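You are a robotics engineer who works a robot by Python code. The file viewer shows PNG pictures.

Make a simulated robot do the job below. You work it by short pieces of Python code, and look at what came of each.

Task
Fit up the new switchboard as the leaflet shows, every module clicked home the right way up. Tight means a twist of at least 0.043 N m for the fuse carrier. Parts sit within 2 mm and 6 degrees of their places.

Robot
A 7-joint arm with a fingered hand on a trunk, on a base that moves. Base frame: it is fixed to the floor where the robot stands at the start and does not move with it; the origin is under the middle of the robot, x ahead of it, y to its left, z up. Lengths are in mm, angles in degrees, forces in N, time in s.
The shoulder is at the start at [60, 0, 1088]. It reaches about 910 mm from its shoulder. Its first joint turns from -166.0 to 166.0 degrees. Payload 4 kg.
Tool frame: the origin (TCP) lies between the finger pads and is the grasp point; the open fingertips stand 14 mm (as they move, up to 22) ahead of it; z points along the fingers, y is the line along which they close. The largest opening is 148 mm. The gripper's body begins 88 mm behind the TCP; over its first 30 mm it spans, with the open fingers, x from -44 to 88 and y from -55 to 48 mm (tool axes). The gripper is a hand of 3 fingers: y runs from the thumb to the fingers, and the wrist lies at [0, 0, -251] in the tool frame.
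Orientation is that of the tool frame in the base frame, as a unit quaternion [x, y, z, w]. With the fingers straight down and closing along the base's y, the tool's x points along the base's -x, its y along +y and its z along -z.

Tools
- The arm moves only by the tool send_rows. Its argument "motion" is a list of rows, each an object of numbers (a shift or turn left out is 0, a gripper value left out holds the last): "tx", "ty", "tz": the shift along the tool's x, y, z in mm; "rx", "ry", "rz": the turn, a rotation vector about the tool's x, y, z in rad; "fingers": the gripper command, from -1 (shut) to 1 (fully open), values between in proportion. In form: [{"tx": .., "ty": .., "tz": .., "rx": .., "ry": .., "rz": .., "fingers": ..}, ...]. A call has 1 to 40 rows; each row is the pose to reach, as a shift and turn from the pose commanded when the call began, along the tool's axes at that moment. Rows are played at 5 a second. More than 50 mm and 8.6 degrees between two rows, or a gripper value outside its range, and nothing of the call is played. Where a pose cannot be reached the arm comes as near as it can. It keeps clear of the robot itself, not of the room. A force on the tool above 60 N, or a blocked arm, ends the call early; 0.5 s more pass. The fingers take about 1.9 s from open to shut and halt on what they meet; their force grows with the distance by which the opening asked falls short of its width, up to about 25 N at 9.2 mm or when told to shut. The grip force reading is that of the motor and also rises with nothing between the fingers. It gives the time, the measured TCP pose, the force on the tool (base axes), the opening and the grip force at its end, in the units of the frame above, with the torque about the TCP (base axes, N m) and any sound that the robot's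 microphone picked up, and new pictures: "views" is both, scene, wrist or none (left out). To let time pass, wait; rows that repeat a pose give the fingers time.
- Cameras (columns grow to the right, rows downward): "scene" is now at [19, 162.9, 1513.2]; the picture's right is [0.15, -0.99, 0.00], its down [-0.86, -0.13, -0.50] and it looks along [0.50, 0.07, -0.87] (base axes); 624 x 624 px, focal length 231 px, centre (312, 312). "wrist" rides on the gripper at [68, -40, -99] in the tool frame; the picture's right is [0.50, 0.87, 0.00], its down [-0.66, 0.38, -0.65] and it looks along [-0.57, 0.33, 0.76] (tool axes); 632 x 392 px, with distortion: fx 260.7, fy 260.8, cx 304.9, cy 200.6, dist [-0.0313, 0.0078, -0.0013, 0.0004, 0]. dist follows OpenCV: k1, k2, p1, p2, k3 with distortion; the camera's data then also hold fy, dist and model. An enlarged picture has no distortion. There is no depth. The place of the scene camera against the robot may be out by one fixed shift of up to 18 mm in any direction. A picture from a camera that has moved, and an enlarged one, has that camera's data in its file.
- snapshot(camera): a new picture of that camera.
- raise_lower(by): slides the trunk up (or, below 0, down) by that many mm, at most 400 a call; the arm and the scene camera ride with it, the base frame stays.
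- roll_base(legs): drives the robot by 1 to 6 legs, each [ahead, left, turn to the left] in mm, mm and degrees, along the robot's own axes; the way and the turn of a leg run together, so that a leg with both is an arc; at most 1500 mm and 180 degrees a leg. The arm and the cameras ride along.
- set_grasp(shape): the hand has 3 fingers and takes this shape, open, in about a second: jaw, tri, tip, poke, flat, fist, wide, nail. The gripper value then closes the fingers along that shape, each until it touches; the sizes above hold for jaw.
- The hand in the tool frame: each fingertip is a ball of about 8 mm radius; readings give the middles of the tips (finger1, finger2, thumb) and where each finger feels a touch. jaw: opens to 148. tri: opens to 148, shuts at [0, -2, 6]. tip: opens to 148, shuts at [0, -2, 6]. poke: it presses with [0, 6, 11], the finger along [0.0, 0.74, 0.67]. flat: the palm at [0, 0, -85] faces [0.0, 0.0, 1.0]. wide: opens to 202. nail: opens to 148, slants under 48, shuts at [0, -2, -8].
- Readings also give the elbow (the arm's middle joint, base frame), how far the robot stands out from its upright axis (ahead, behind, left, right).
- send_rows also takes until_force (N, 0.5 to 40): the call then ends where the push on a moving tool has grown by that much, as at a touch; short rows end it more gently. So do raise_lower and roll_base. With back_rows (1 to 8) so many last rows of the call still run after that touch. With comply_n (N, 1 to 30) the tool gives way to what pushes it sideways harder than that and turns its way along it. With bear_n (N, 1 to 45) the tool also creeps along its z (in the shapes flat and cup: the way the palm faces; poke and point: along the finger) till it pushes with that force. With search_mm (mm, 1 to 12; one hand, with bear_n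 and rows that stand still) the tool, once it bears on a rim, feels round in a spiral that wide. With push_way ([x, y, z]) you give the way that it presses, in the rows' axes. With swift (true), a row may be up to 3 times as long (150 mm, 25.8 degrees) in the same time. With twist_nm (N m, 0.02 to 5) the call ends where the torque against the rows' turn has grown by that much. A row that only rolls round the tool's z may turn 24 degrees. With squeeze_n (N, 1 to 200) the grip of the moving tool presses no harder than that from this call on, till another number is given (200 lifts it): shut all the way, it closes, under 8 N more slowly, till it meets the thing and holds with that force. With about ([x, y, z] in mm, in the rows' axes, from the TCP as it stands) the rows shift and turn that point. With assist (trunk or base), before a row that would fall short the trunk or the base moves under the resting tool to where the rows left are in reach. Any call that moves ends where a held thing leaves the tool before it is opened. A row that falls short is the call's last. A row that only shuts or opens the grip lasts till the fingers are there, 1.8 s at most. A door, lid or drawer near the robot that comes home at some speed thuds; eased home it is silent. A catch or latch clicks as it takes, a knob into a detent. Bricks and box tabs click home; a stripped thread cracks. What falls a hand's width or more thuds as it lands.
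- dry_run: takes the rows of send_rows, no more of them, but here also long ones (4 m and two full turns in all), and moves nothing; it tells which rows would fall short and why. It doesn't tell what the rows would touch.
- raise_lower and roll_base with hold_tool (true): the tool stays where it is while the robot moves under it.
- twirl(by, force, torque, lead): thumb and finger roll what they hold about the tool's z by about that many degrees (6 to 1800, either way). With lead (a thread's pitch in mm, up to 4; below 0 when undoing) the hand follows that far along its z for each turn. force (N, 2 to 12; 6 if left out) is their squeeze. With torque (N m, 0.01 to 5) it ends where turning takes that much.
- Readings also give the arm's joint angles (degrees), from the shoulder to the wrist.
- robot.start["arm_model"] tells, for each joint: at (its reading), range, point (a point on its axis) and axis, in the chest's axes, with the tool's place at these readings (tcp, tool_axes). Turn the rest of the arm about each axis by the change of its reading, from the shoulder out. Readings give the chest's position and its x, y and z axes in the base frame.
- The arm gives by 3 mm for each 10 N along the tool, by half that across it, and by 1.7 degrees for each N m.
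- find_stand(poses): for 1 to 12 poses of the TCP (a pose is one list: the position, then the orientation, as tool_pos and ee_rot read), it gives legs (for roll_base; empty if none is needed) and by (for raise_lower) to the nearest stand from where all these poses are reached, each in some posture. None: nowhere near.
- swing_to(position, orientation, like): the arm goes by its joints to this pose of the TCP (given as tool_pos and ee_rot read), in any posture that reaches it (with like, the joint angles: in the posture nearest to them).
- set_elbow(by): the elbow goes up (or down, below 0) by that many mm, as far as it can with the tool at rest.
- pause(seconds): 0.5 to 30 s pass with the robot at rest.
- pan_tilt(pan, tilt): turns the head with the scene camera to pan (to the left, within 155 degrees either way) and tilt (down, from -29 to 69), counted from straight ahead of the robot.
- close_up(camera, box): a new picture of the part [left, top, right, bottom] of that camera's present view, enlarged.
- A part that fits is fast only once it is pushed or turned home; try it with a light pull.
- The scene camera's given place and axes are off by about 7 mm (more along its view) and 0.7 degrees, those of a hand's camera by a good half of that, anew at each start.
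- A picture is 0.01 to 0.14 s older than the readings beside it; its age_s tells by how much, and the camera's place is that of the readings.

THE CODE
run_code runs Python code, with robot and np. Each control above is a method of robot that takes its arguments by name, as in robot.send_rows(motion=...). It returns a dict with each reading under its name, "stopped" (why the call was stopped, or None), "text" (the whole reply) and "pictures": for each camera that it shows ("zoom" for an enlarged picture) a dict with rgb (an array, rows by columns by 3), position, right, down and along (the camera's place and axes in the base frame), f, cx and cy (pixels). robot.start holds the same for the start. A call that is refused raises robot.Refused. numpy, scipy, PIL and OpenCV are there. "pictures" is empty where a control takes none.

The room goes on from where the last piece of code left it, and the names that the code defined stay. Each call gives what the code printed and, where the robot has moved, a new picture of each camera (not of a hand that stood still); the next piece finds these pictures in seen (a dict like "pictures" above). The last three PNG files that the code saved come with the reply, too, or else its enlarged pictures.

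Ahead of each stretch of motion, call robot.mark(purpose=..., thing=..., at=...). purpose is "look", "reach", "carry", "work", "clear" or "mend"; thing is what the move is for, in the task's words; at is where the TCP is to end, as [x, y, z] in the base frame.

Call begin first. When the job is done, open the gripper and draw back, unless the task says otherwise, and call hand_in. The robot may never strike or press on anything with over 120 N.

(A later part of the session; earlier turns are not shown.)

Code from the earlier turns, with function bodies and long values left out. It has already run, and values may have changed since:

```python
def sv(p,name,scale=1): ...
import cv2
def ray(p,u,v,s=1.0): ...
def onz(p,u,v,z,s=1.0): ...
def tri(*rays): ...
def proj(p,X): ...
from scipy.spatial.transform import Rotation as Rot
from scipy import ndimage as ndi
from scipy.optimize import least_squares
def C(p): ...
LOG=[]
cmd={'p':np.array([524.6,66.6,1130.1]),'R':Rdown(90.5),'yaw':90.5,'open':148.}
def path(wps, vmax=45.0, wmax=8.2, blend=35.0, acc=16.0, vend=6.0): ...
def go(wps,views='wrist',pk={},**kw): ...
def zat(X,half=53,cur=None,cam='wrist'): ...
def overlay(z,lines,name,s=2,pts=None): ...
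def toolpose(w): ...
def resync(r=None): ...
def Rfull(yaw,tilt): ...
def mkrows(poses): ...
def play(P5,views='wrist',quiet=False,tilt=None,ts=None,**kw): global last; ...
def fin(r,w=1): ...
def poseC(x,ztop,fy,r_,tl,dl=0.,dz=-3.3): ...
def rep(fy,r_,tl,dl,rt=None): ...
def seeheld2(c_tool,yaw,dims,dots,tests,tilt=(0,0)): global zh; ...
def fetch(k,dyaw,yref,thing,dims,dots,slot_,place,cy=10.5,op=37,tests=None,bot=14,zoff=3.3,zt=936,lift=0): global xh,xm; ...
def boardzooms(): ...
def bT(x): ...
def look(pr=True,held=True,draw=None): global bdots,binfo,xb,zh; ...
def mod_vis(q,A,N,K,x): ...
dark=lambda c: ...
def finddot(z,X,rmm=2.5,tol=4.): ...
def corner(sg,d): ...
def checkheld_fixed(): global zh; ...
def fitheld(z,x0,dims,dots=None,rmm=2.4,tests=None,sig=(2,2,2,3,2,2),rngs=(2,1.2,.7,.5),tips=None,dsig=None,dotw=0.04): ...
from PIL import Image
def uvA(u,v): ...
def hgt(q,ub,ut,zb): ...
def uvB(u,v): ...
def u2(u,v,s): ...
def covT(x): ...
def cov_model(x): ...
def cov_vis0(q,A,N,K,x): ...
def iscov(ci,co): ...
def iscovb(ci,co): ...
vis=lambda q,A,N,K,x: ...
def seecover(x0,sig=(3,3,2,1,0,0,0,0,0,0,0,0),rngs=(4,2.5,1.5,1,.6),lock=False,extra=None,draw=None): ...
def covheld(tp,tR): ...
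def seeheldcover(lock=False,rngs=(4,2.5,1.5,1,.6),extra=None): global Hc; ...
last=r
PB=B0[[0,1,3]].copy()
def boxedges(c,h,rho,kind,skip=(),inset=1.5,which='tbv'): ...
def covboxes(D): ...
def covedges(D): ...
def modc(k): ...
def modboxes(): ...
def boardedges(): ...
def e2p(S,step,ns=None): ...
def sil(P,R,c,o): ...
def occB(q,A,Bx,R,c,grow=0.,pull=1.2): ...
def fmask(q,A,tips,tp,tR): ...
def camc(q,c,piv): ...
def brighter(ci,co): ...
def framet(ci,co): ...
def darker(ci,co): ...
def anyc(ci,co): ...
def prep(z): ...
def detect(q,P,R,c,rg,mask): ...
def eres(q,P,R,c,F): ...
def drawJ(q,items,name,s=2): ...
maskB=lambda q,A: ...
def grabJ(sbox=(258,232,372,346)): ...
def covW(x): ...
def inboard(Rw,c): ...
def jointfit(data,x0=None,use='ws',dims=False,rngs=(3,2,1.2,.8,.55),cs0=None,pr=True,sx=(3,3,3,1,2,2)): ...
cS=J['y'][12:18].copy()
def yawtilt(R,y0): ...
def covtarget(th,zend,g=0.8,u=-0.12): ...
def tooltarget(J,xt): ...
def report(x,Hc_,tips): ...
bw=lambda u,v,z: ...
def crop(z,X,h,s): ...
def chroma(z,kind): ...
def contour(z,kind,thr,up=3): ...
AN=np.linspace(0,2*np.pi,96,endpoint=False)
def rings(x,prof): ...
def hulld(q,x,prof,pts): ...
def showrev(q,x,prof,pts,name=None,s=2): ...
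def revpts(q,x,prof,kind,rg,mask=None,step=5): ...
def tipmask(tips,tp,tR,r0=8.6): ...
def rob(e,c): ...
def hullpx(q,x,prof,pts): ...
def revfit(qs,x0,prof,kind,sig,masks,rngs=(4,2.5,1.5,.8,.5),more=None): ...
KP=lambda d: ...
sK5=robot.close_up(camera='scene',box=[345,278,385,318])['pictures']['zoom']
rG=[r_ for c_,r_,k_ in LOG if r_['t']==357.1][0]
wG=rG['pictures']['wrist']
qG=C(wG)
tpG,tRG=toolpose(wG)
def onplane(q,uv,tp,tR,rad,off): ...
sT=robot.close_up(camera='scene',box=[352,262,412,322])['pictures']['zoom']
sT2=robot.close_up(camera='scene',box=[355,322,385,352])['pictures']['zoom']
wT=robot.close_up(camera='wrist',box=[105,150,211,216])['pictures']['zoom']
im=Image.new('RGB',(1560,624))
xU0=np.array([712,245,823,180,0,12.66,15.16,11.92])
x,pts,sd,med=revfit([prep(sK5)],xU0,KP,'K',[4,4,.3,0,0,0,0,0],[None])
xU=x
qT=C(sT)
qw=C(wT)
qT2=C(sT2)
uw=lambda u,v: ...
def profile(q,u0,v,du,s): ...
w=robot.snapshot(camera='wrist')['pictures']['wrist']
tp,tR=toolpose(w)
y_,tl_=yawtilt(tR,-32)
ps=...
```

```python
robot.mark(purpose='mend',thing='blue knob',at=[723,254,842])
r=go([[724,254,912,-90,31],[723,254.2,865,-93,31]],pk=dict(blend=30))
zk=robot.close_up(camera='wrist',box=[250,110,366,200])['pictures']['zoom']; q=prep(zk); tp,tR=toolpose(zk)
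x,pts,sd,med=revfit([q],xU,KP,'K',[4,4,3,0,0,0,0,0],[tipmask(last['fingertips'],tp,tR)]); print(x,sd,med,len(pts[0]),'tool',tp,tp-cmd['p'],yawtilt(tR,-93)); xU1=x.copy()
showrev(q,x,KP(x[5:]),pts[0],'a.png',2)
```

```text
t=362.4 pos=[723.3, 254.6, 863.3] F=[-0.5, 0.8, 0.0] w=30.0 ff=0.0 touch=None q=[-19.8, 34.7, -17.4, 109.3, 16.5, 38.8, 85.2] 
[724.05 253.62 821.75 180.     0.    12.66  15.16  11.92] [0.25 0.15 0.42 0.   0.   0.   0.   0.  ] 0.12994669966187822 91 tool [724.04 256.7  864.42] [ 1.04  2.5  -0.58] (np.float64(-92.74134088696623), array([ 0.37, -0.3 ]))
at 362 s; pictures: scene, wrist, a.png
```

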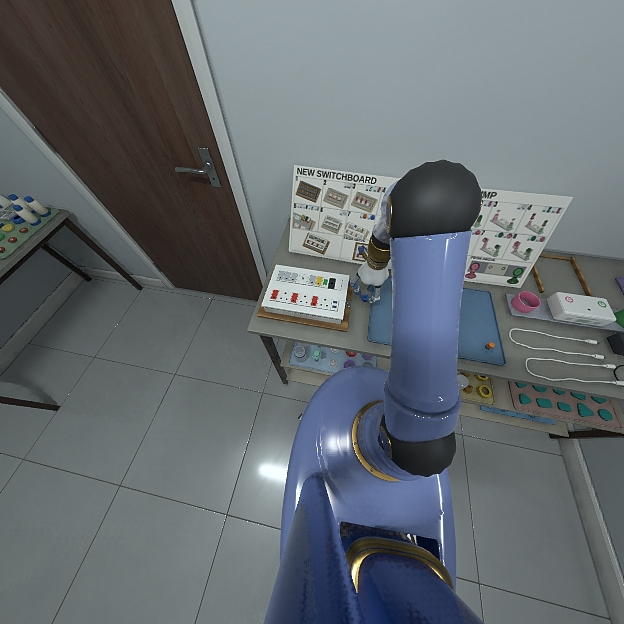

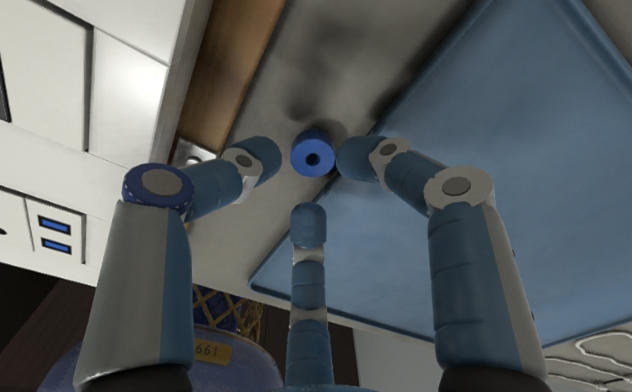

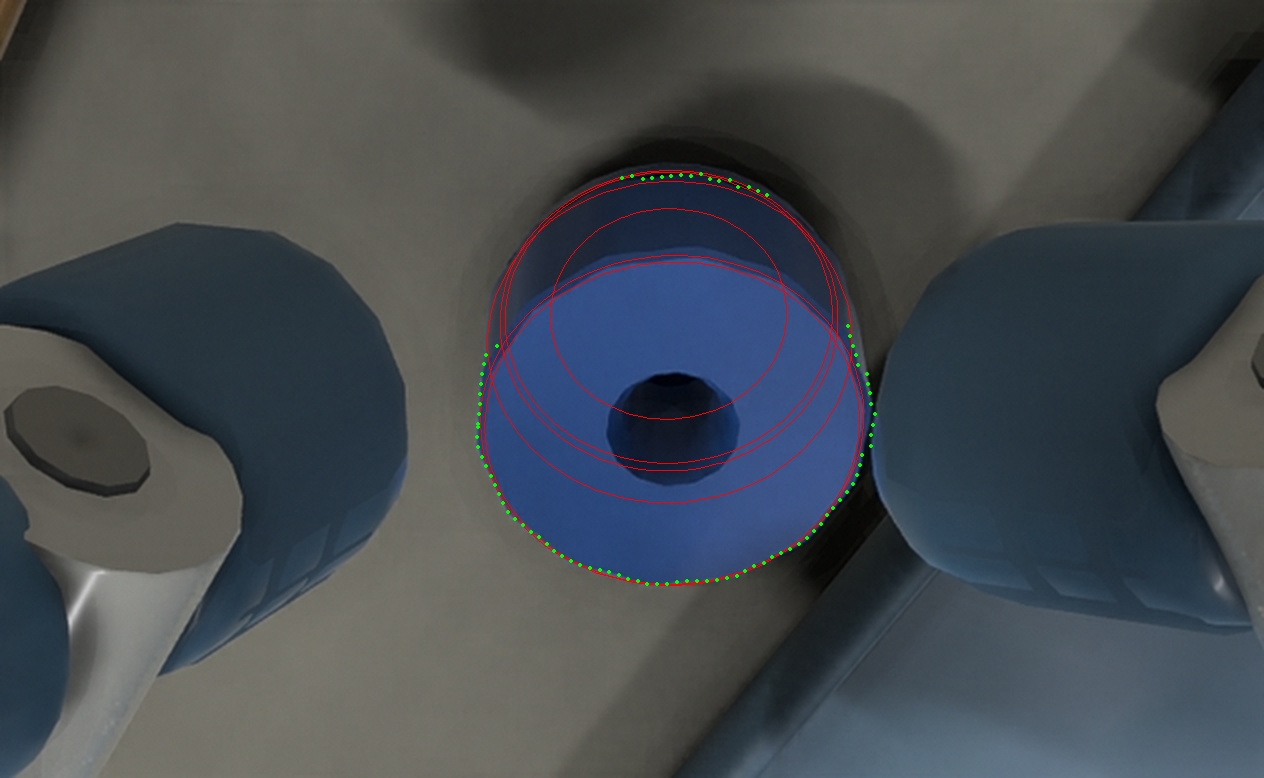

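```python
qs5=camc(C(sK5),cS,PB)
print(tri(ray(q,*u2(673,429,2)),ray(qs5,*uvB(497,478))))
def facefit(q,x0,thr,Rk=12.66):
    f=q['_f']; m=((f[...,2]>thr)&((f[...,2]-f[...,1])/(f.sum(2)+12)>.15)).astype(np.uint8); m=ndi.binary_fill_holes(m).astype(np.uint8)
    c=max(cv2.findContours(m,cv2.RETR_EXTERNAL,cv2.CHAIN_APPROX_NONE)[0],key=cv2.contourArea)[:,0].astype(float)[::4]
    s=least_squares(lambda v:hullpx(q,np.r_[v,0,0],[(Rk,0)],c)+.5,x0,loss='soft_l1'); return s.x,c
print(q['rgb'][170,336],q['rgb'][108,336],q['rgb'][250,280],qs5['rgb'][270,310],qs5['rgb'][360,310])
xf,c=facefit(q,[724,253.6,838],95); print(xf); showrev(q,np.r_[xf,0,0],[(12.66,0),(4.15,0),(12.66,-10.6),(11.9,-13.7)],c,'a.png',2)
q5=dict(qs5,_f=cv2.GaussianBlur(sK5['rgb'].astype(np.float32),(0,0),.7)); xs5,c=facefit(q5,[723,254,838],130); print(xs5)
# same face from both cameras, radius free
c1=facefit(q,xf,95)[1]; c2=c
s=least_squares(lambda v:np.r_[(hullpx(q,np.r_[v[:3],0,0],[(v[3],0)],c1)+.5)/8,(hullpx(q5,np.r_[v[:3]+v[4:],0,0],[(v[3],0)],c2)+.5)/4.5,v[4:]/10],np.r_[xf,12.66,0,0,0]); print(s.x)
```

```text
(array([724.24, 253.79, 836.84]), [0.13473802427199102, 0.13473802427195744])
[ 51  79 134] [25 39 61] [ 43  71 123] [ 47  84 151] [30 53 94]
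[724.43 253.83 836.88]
[727.22 253.14 831.94]
[724.89 254.1  837.75  12.57  -1.03  -0.14  -0.99]
at 362 s; pictures: a.png
```

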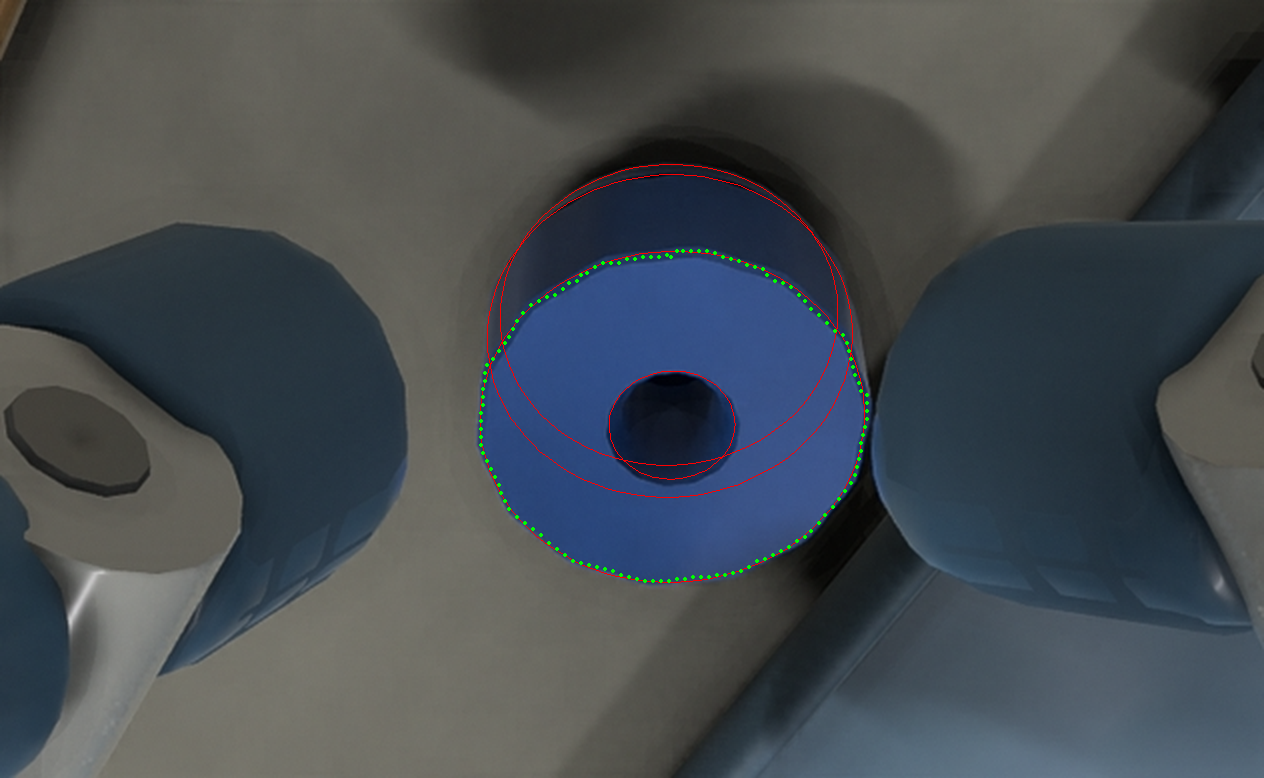

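```python
cmd['p']=tp.copy(); t=np.array([724.6,254.1,839.9]); y=cmd['yaw']; o=cmd['open']
P5=list(path([[*t[:2],t[2]+13,y,o],[*t,y,o]],vmax=20,acc=6,vend=3,blend=8))+[[*t,y,0]]*2
r=play(P5,squeeze_n=5); print(r['fingertips'])
zk=robot.close_up(camera='wrist',box=[250,140,366,212])['pictures']['zoom']; q=prep(zk); tp,tR=toolpose(zk)
xg=np.r_[t[:2],822.3,180,0]; showrev(q,xg,KP(xU[5:])+[(4.2,-15.16)],None,'a.png',2); print(tp)
```

```text
t=364.7 pos=[722.9, 251.2, 840.6] F=[-0.1, 0.6, 0.5] w=22.4 ff=4.7 touch=[[11.0, 7.4, 6.4], [-12.6, 6.2, 5.3], [1.0, -12.1, 5.8]] q=[-18.5, 37.6, -16.2, 109.6, 17.8, 35.5, 83.7] 
[[16.7, 10.1, 5.6], [-17.3, 9.9, 5.7], [0.1, -17.7, 5.9]]
[723.04 252.53 840.81]
at 365 s; pictures: scene, wrist, a.png
```

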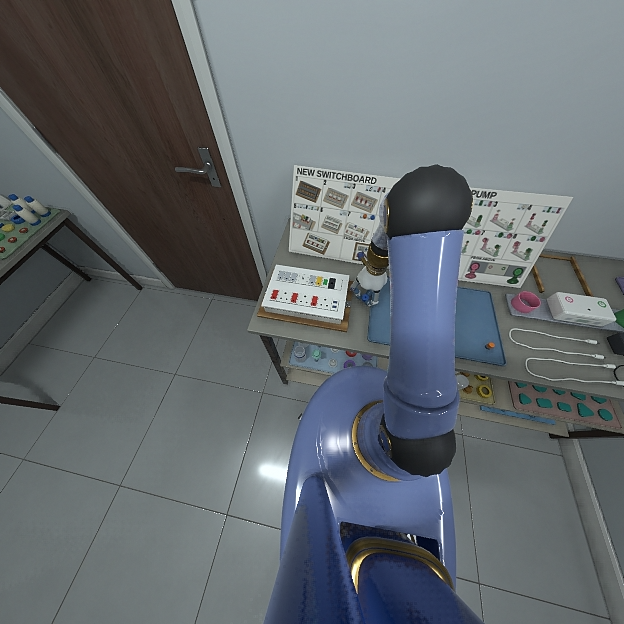

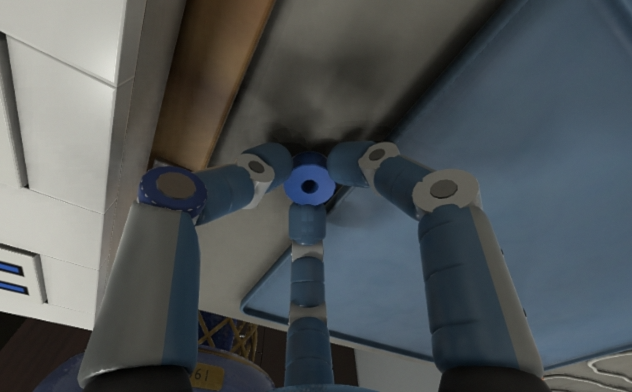

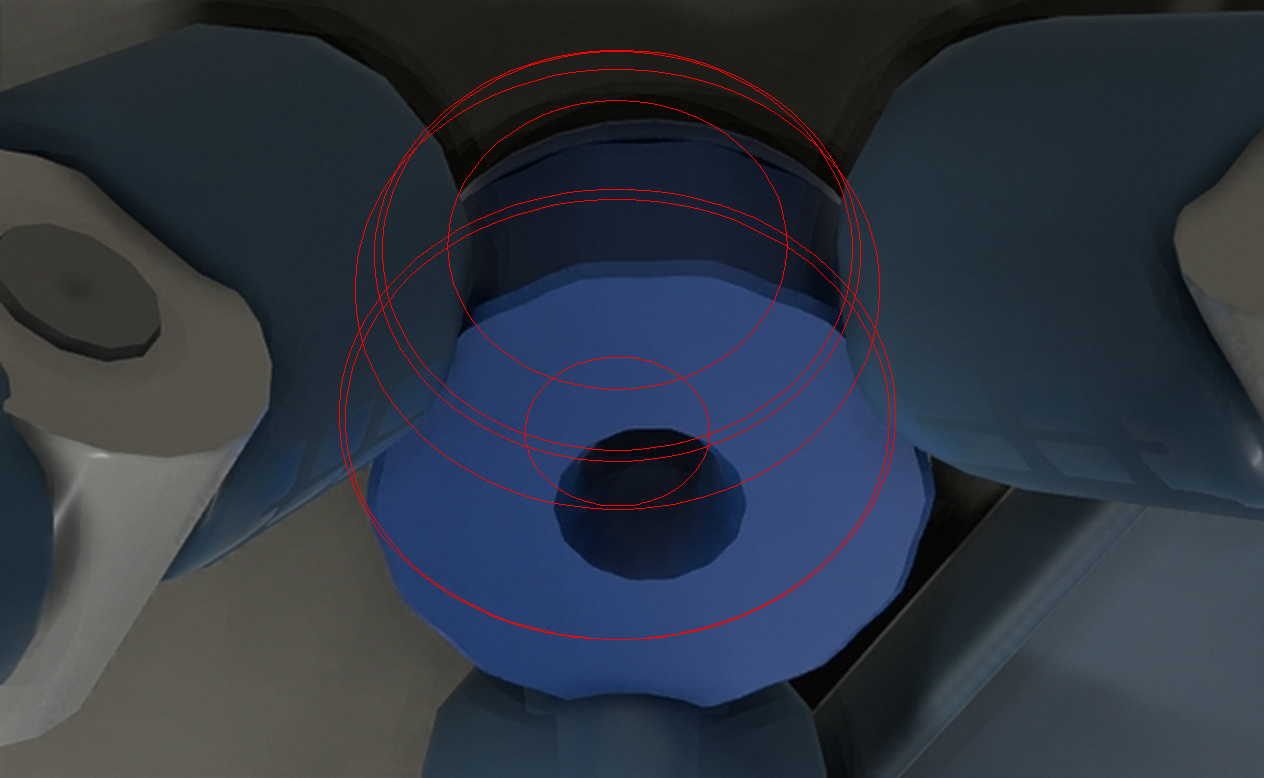

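```python
o,d=ray(q,*u2(650,504,2)); o=tR.T@(o-tp); d=tR.T@d
for z_ in (0,1,2,3,4): print(z_,(o+d*(z_-o[2])/d[2]).round(2))
pp=np.array([u2(*p,2) for p in [(368,510),(390,578),(465,665),(565,699),(707,707),(822,668),(903,590),(935,495),(500,290),(580,262),(700,260),(790,290)]])
s=least_squares(lambda v:hullpx(q,np.r_[v,0,0],[(12.9,0)],pp),[723,252,838]); print(s.x,tR.T@(s.x-tp))
```

```text
0 [0.96 0.37 0.  ]
1 [0.3  0.78 1.  ]
2 [-0.35  1.2   2.  ]
3 [-1.01  1.61  3.  ]
4 [-1.66  2.03  4.  ]
[723.79 252.03 840.22] [0.77 0.47 0.58]
at 365 s; pictures: none, as the robot has not moved
```

```python
cmd['p']=(tp+np.array(r['tool_pos']))/2; p=cmd['p'].copy(); y=cmd['yaw']
robot.mark(purpose='mend',thing='blue knob',at=[721,217,848])
zs_=[846,855,862,866,868,868,867,865,862,859,856.5,855.5]; fy=[0,0,.05,.17,.35,.55,.75,.9,1,1,1,1]; ts=[0,0,.06,.18,.32,.46,.60,.74,.87,.96,1,1]
P5=[[p[0]+(721-p[0])*a,p[1]+(216.5-p[1])*a,z_,y,0] for z_,a in zip(zs_,fy)]
r=play(P5,tilt=(60,0),ts=ts); print(r['fingertips'])
w=r['pictures']['wrist']; zk=robot.close_up(camera='wrist',box=[230,120,386,217])['pictures']['zoom']; q=prep(zk); tp,tR=toolpose(zk); print(tp,yawtilt(tR,-93))
xg=np.r_[tp+tR@[0.3,.8,16.2],Rot.align_vectors([tR[:,2]],[[0,0,1]])[0].as_rotvec(degrees=True)[:2]]
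showrev(q,xg,KP(xU[5:])+[(4.2,-15.16)],None,'a.png',2)
sk=zat(tp,half=22,cam='scene'); sv(sk,'b.png',1.6)
```

```text
t=367.3 pos=[722.0, 216.0, 854.0] F=[0.5, -0.4, 0.0] w=21.4 ff=4.9 touch=[[10.7, 6.8, 6.5], [-12.0, 6.0, 5.9], [1.2, -11.8, 6.2]] q=[33.3, 55.5, 9.4, 98.8, 50.3, 68.1, 29.1] 
[[15.7, 8.7, 5.7], [-17.3, 9.9, 5.7], [0.1, -17.7, 5.9]]
[720.74 217.26 856.21] (np.float64(-92.87757750897087), array([60.42, -0.23]))
at 367 s; pictures: scene, wrist, a.png, b.png
```

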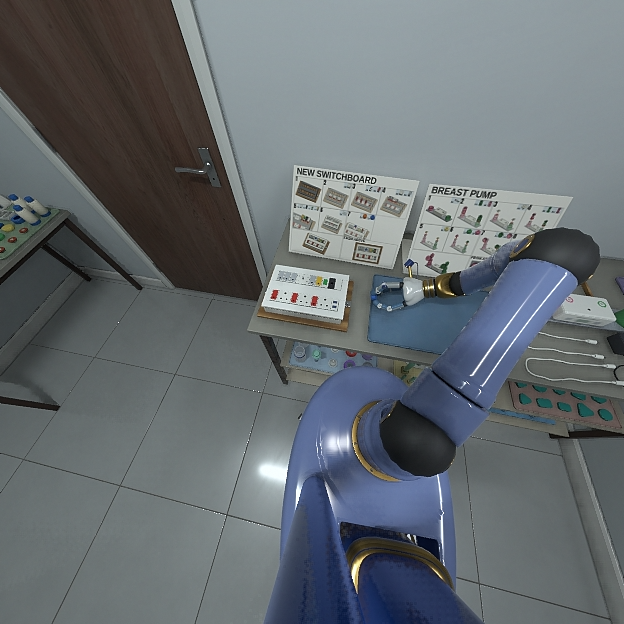

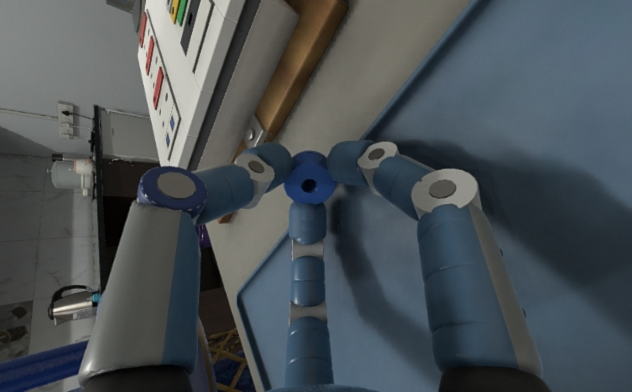

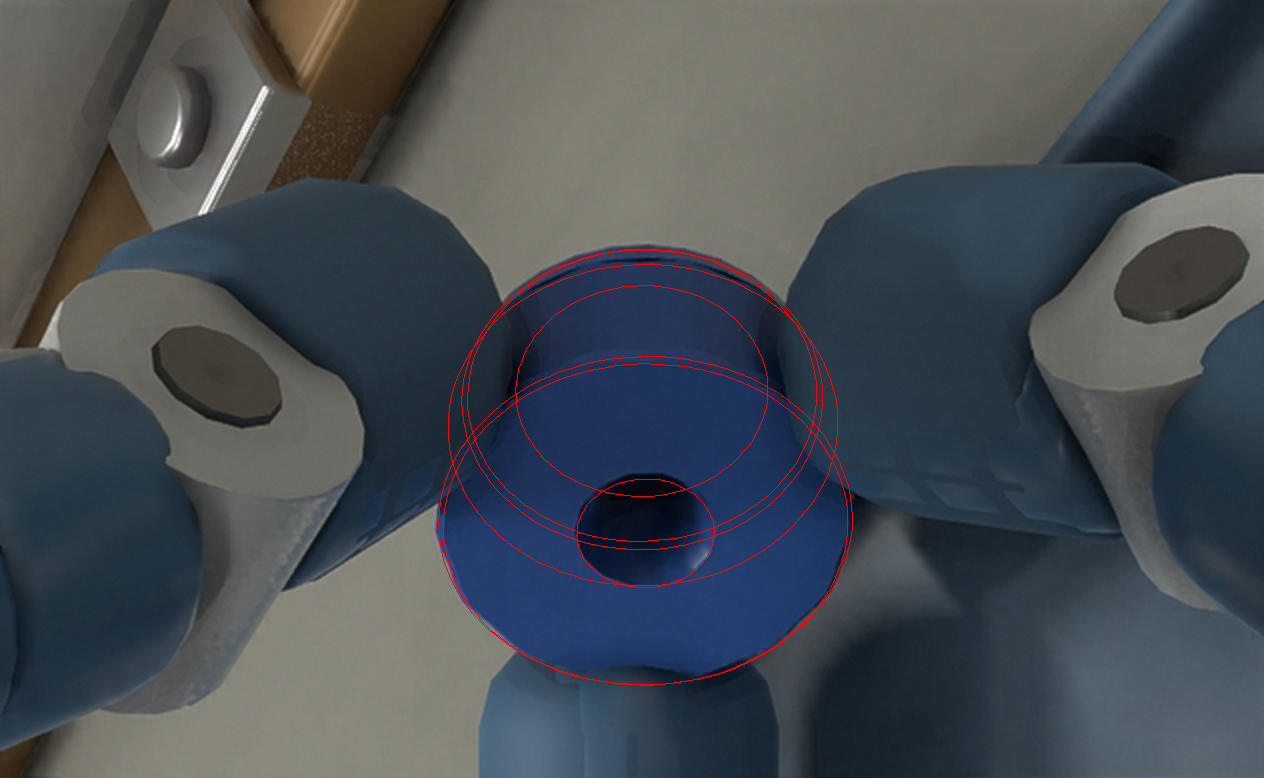

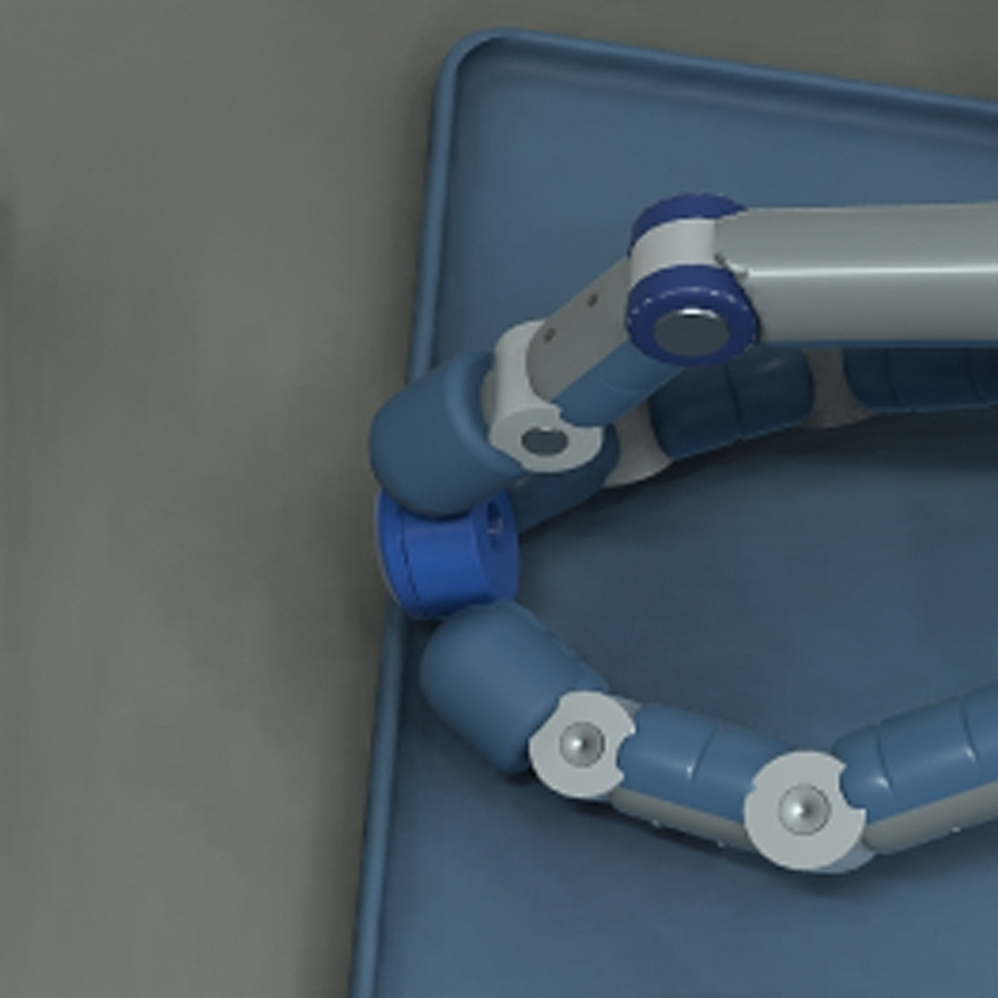

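```python
qs=camc(prep(sk),cS,PB)
def lipline(z_,off): return np.array([[x_,228.6+0.55+off-(x_-720)*0.0555,z_] for x_ in np.linspace(600,800,21)])
def sph(q,c,r_):
    d=c-q['position']; d/=np.linalg.norm(d); a=np.cross(d,[0,0,1.]); a/=np.linalg.norm(a); b=np.cross(d,a); return proj(q,c+r_*(np.outer(np.cos(AN),a)+np.outer(np.sin(AN),b)))
def scene_ov(qs,xg,tp,tR,name,s=3,half=110):
    ls=[proj(qs,np.vstack([r_,r_[:1]])) for r_ in rings(xg,[(11.9,-1.4),(12.66,-4.6),(12.66,-15.16),(4.2,-15.16)])]+[proj(qs,lipline(833,0)),proj(qs,lipline(833,4))]+[sph(qs,tp+tR@np.array(t_),8) for t_ in last['fingertips']]
    o=overlay(qs,ls,None,s); u,v=(proj(qs,xg[:3])[0]*s).astype(int); h=half*s; o.crop((u-h,v-h,u+h,v+h)).resize((990,990),Image.LANCZOS).save(name)
scene_ov(qs,xg,tp,tR,'a.png')
qf=C(w); overlay(qf,[proj(qf,lipline(833,0)),proj(qf,lipline(833,4)),proj(qf,lipline(828,0))],'b.png',2.4); print(xg)
```

```text
[ 721.67  230.93  847.52 -119.45    5.55]
at 367 s; pictures: a.png, b.png
```

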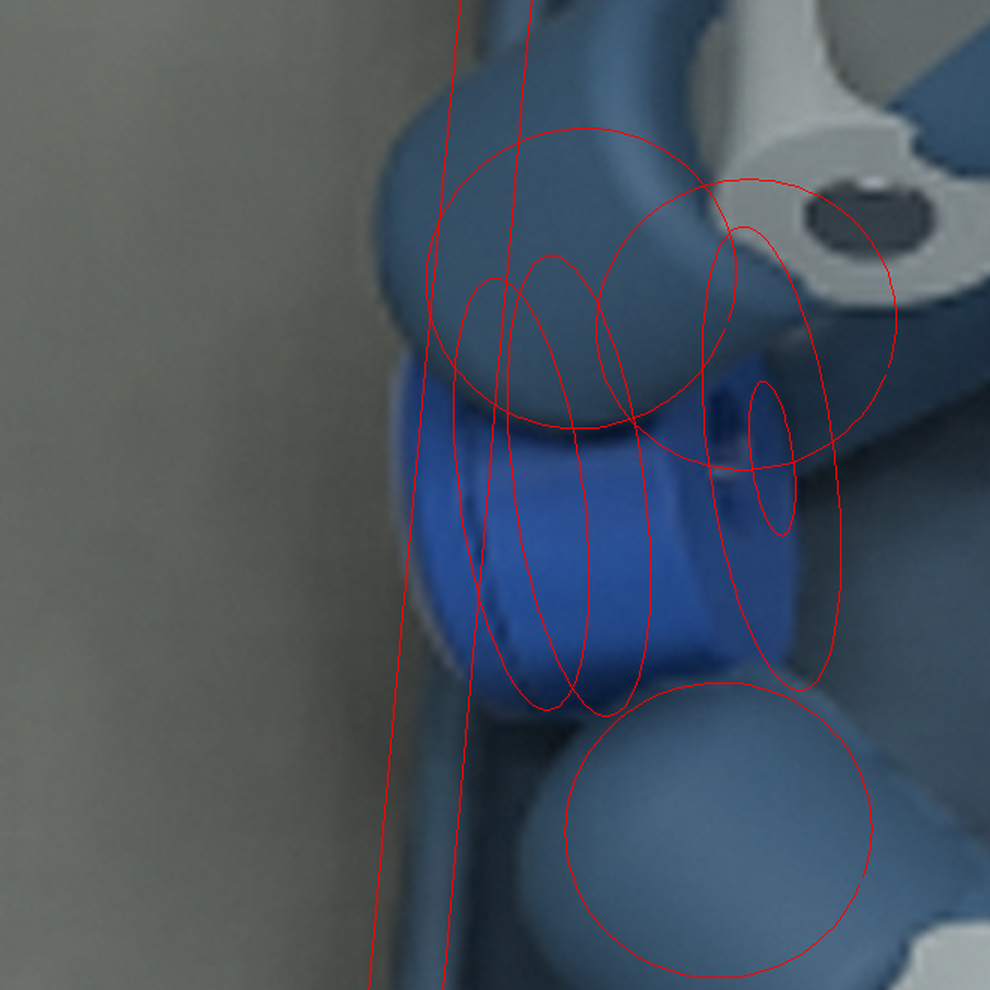

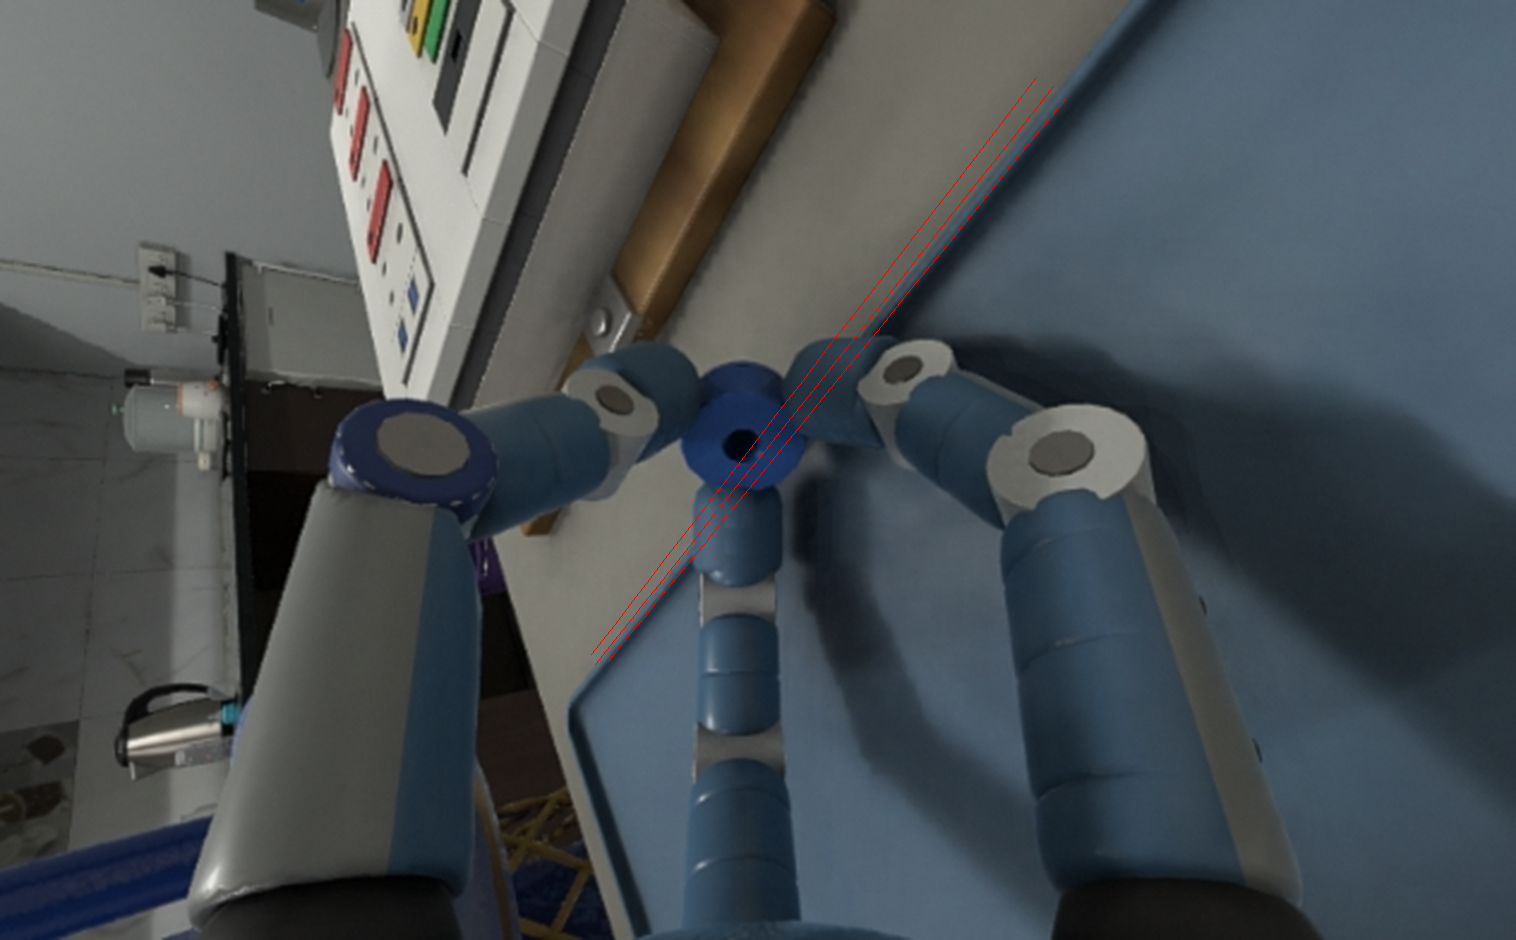

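```python
p=cmd['p'].copy(); y=cmd['yaw']; t=p+[-.2,-3.2,0]
P5=[[*t[:2],p[2]-dz,y,0] for dz in (1,3.5,5.5,7,8,9,10,11,12,13)]
r=play(P5,until_force=2.0); print(r['fingertips'],r['moment'])
if r['stopped']: resync()
w=r['pictures']['wrist']; zk=robot.close_up(camera='wrist',box=[230,120,386,217])['pictures']['zoom']; q=prep(zk); tp,tR=toolpose(zk); print(tp,yawtilt(tR,-93))
xg=np.r_[tp+tR@[0.3,.8,16.2],Rot.align_vectors([tR[:,2]],[[0,0,1]])[0].as_rotvec(degrees=True)[:2]]
showrev(q,xg,KP(xU[5:])+[(4.2,-15.16)],None,'a.png',2)
sk=zat(tp,half=22,cam='scene'); qs=camc(prep(sk),cS,PB); scene_ov(qs,xg,tp,tR,'b.png')
```

```text
t=369.8 pos=[720.2, 212.2, 844.2] F=[0.1, 0.0, 0.5] w=21.4 ff=4.8 touch=[[12.0, 6.5, 6.3], [-11.8, 6.1, 4.8], [1.5, -11.9, 6.2]] q=[33.5, 57.2, 9.2, 97.8, 50.1, 67.9, 28.4] ["stopped in row 10: the force on the tool changed by as much as was asked; the commanded pose now lies on the row's line, as far along as the tool got"]
[[15.7, 8.7, 5.7], [-17.3, 9.9, 5.7], [0.1, -17.7, 5.9]] [-0.05, -0.02, 0.02]
[720.61 213.35 843.48] (np.float64(-92.8800307772361), array([60.36, -0.08]))
at 370 s; pictures: scene, wrist, a.png, b.png
```

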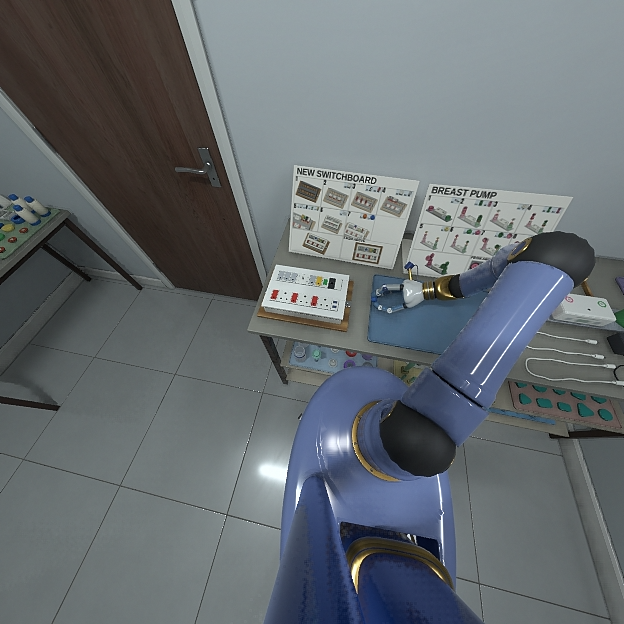

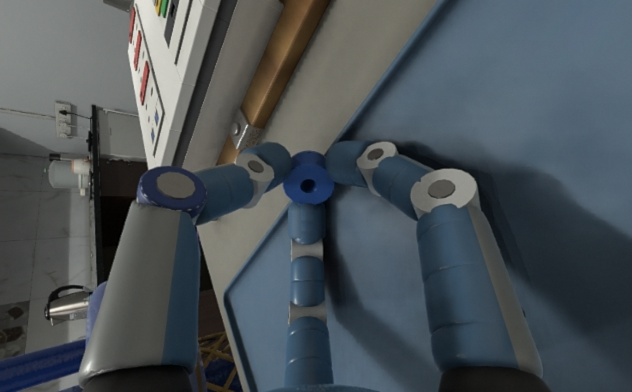

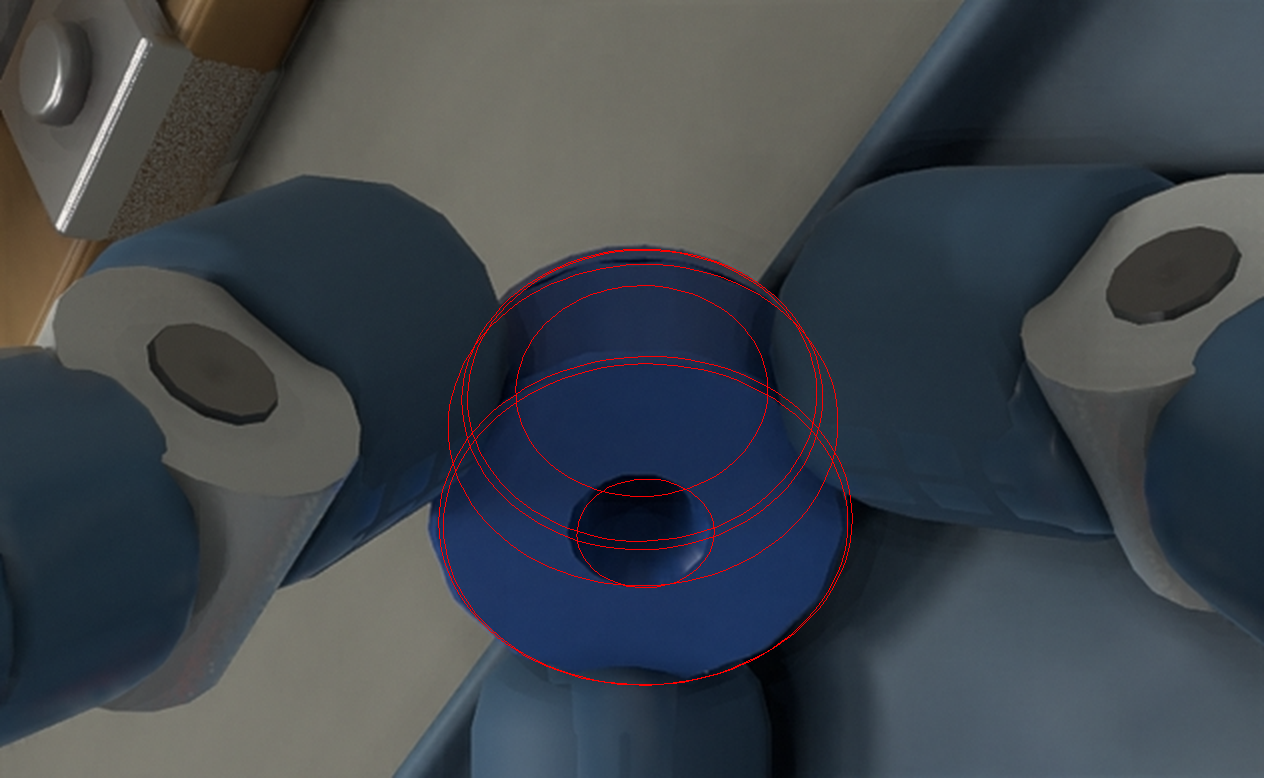

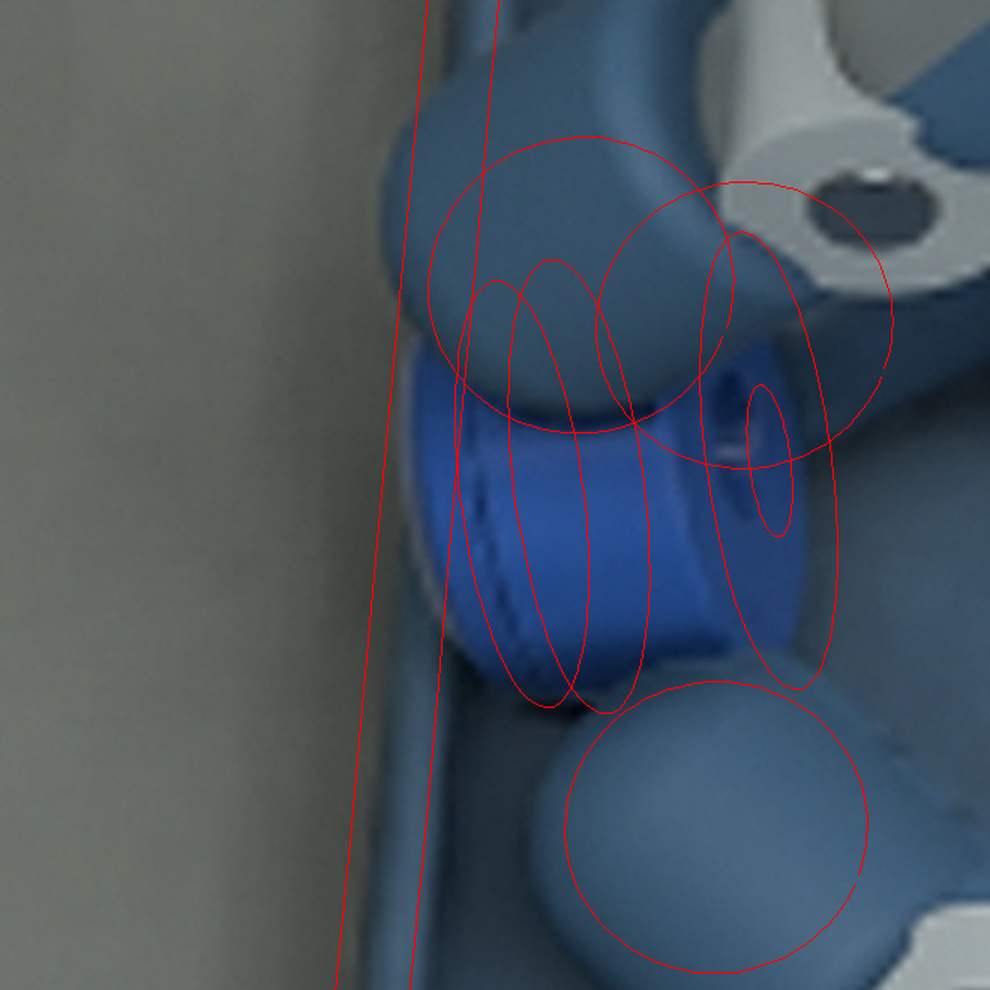

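```python
p=cmd['p'].copy(); y=cmd['yaw']; zfloorT=p[2]
r=play([[*p[:2],p[2]+.6,y,28],[*p[:2],p[2]+1.8,y,34],[*p[:2],p[2]+2.8,y,34]]); print(r['fingertips'],r['moment'])
zk=robot.close_up(camera='wrist',box=[230,120,386,217])['pictures']['zoom']; q=prep(zk); tp,tR=toolpose(zk); print(tp,yawtilt(tR,-93)); sv(zk,'a.png',2)
sk=zat(tp,half=19,cam='scene'); qs=camc(prep(sk),cS,PB); sv(sk,'b.png',1.6)
```

```text
t=371.5 pos=[720.2, 213.3, 848.2] F=[-0.5, 1.6, 2.5] w=35.3 ff=0.0 touch=[[26.4, 20.5, 9.8], [-25.1, 19.7, 11.4], None] q=[33.5, 56.7, 9.2, 98.2, 50.1, 68.0, 28.5] 
[[23.2, 12.9, 6.1], [-22.9, 13.0, 5.9], [-0.5, -24.9, 5.3]] [-0.02, -0.01, 0.02]
[720.65 214.23 848.03] (np.float64(-92.85449333925385), array([60.3 , -0.09]))
at 372 s; pictures: scene, wrist, a.png, b.png
```

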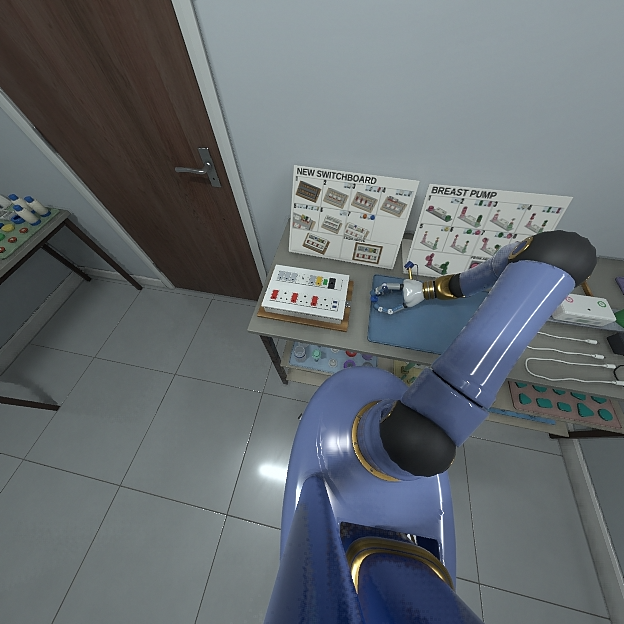

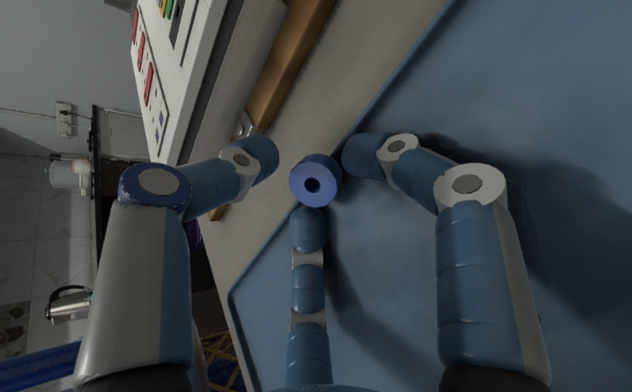

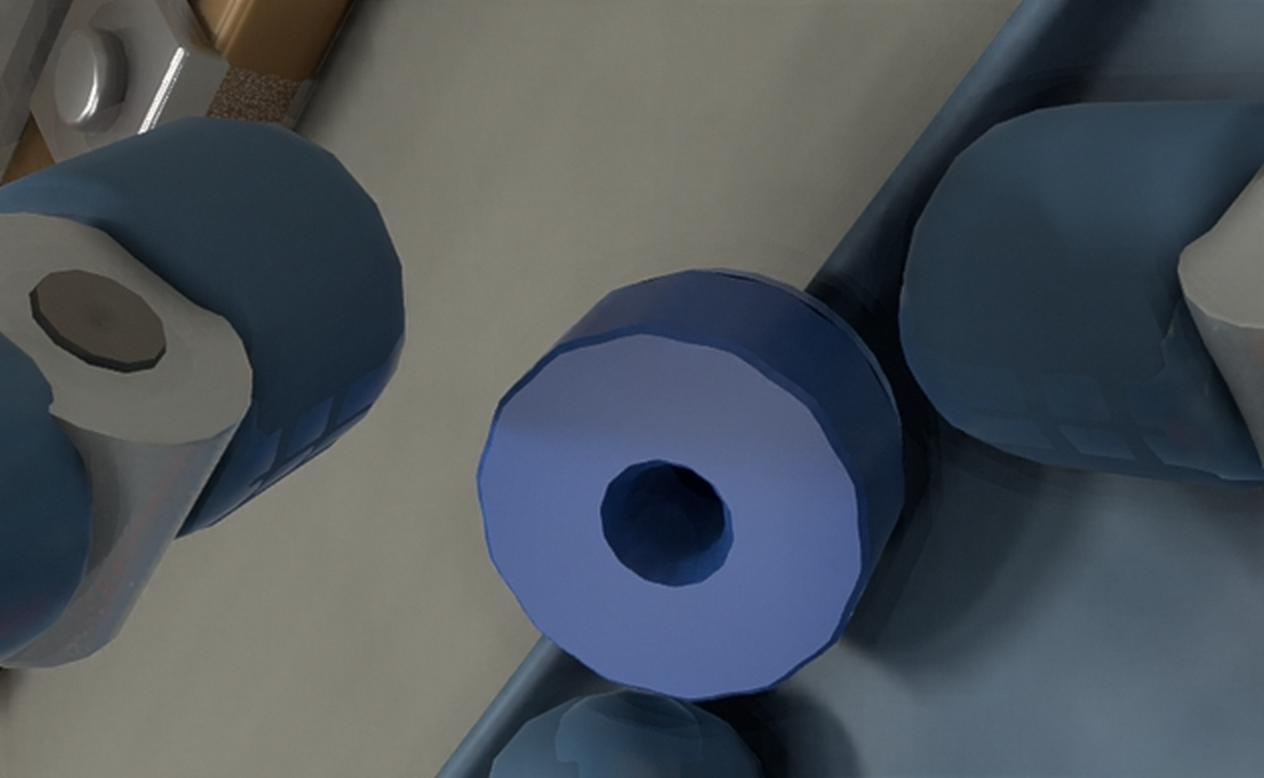

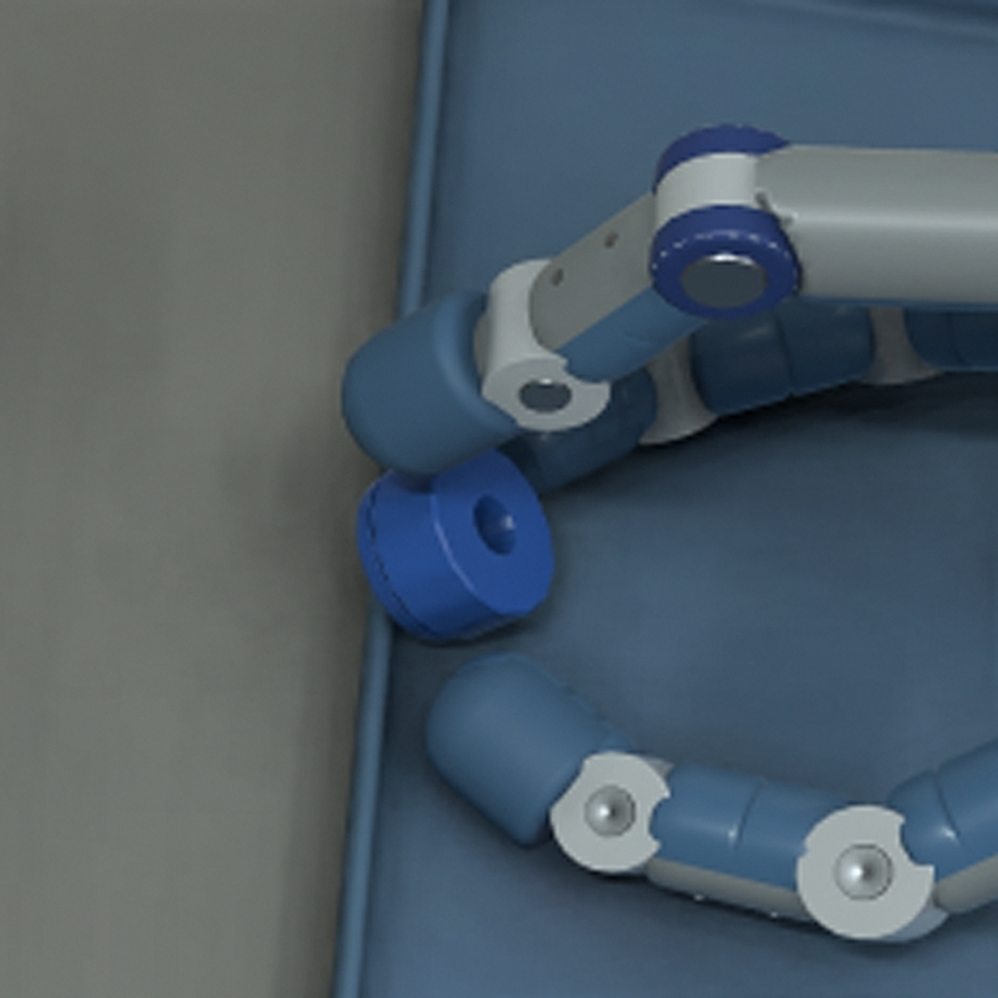

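```python
def circfit(obs,x0,off=True):
    # obs: (camera, radius, height from the dome's top, pixels)
    def f(v):
        res=[]
        for qq,r_,z_,pp in obs:
            x=v[:5].copy()
            if qq['rgb'].shape[1]!=632: x[:3]+=v[5:8]
            res.append(hullpx(qq,x,[(r_,z_)],pp)/(qq['f']/np.linalg.norm(x[:3]-qq['position']))/.15)
        return np.r_[np.concatenate(res),v[5:8]/1.]
    s=least_squares(f,np.r_[x0,0,0,0],loss='soft_l1'); return s.x,np.median(np.abs(s.fun))*.15
PX=lambda L_,s:np.array([u2(*p,s) for p in L_])
face=PX([(477,478),(497,402),(552,350),(640,332),(725,345),(808,400),(855,478),(862,570),(832,648),(772,688),(690,700),(610,680),(530,630),(487,555)],2)
hole=PX([(600,510),(620,468),(665,459),(712,478),(733,525),(718,572),(675,586),(622,562)],2)
holeS=PX([(474,515),(490,494),(512,515),(514,545),(500,554),(480,540)],1.6); faceS=PX([(432,490),(448,555),(478,600),(510,617),(548,590),(553,550),(540,495)],1.6)
v,med=circfit([(q,12.8,-15.16,face),(q,4.2,-15.16,hole),(qs,4.2,-15.16,holeS),(qs,12.8,-15.16,faceS)],[721,231,835,-135,6]); print(v,med)
Rk=Rot.from_rotvec(np.radians([v[3],v[4],0])).as_matrix(); ak=-Rk[:,2]; print('hole axis',ak,'tilt',np.degrees(np.arccos(ak[2])),'azimuth',np.degrees(np.arctan2(ak[1],ak[0])))
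X=np.vstack(rings(v[:5],KP(xU[5:]))); print('lowest',X[X[:,2].argmin()],'leftmost',X[X[:,1].argmax()],'top',X[X[:,2].argmax()],'centre',v[:3]+ak*7.6)
showrev(q,v[:5],KP(xU[5:])+[(4.2,-15.16)],None,'a.png',2); xL=v[:5].copy(); print([(tp+tR@np.array(t_)).round(1) for t_ in last['fingertips']])
```

```text
[ 722.67  224.62  833.41 -140.27   16.68   -1.18    2.52   -0.56] 0.14275192719088473
hole axis [-0.07 -0.62  0.78] tilt 38.74628782336728 azimuth -96.78013939558225
lowest [721.67 215.02 826.95] leftmost [722.01 233.06 841.35] top [722.53 224.79 852.96] centre [722.11 219.9  839.33]
[array([743.7, 212. , 833.8]), array([697.7, 214. , 833.8]), array([721. , 231.2, 867. ])]
at 372 s; pictures: a.png
```

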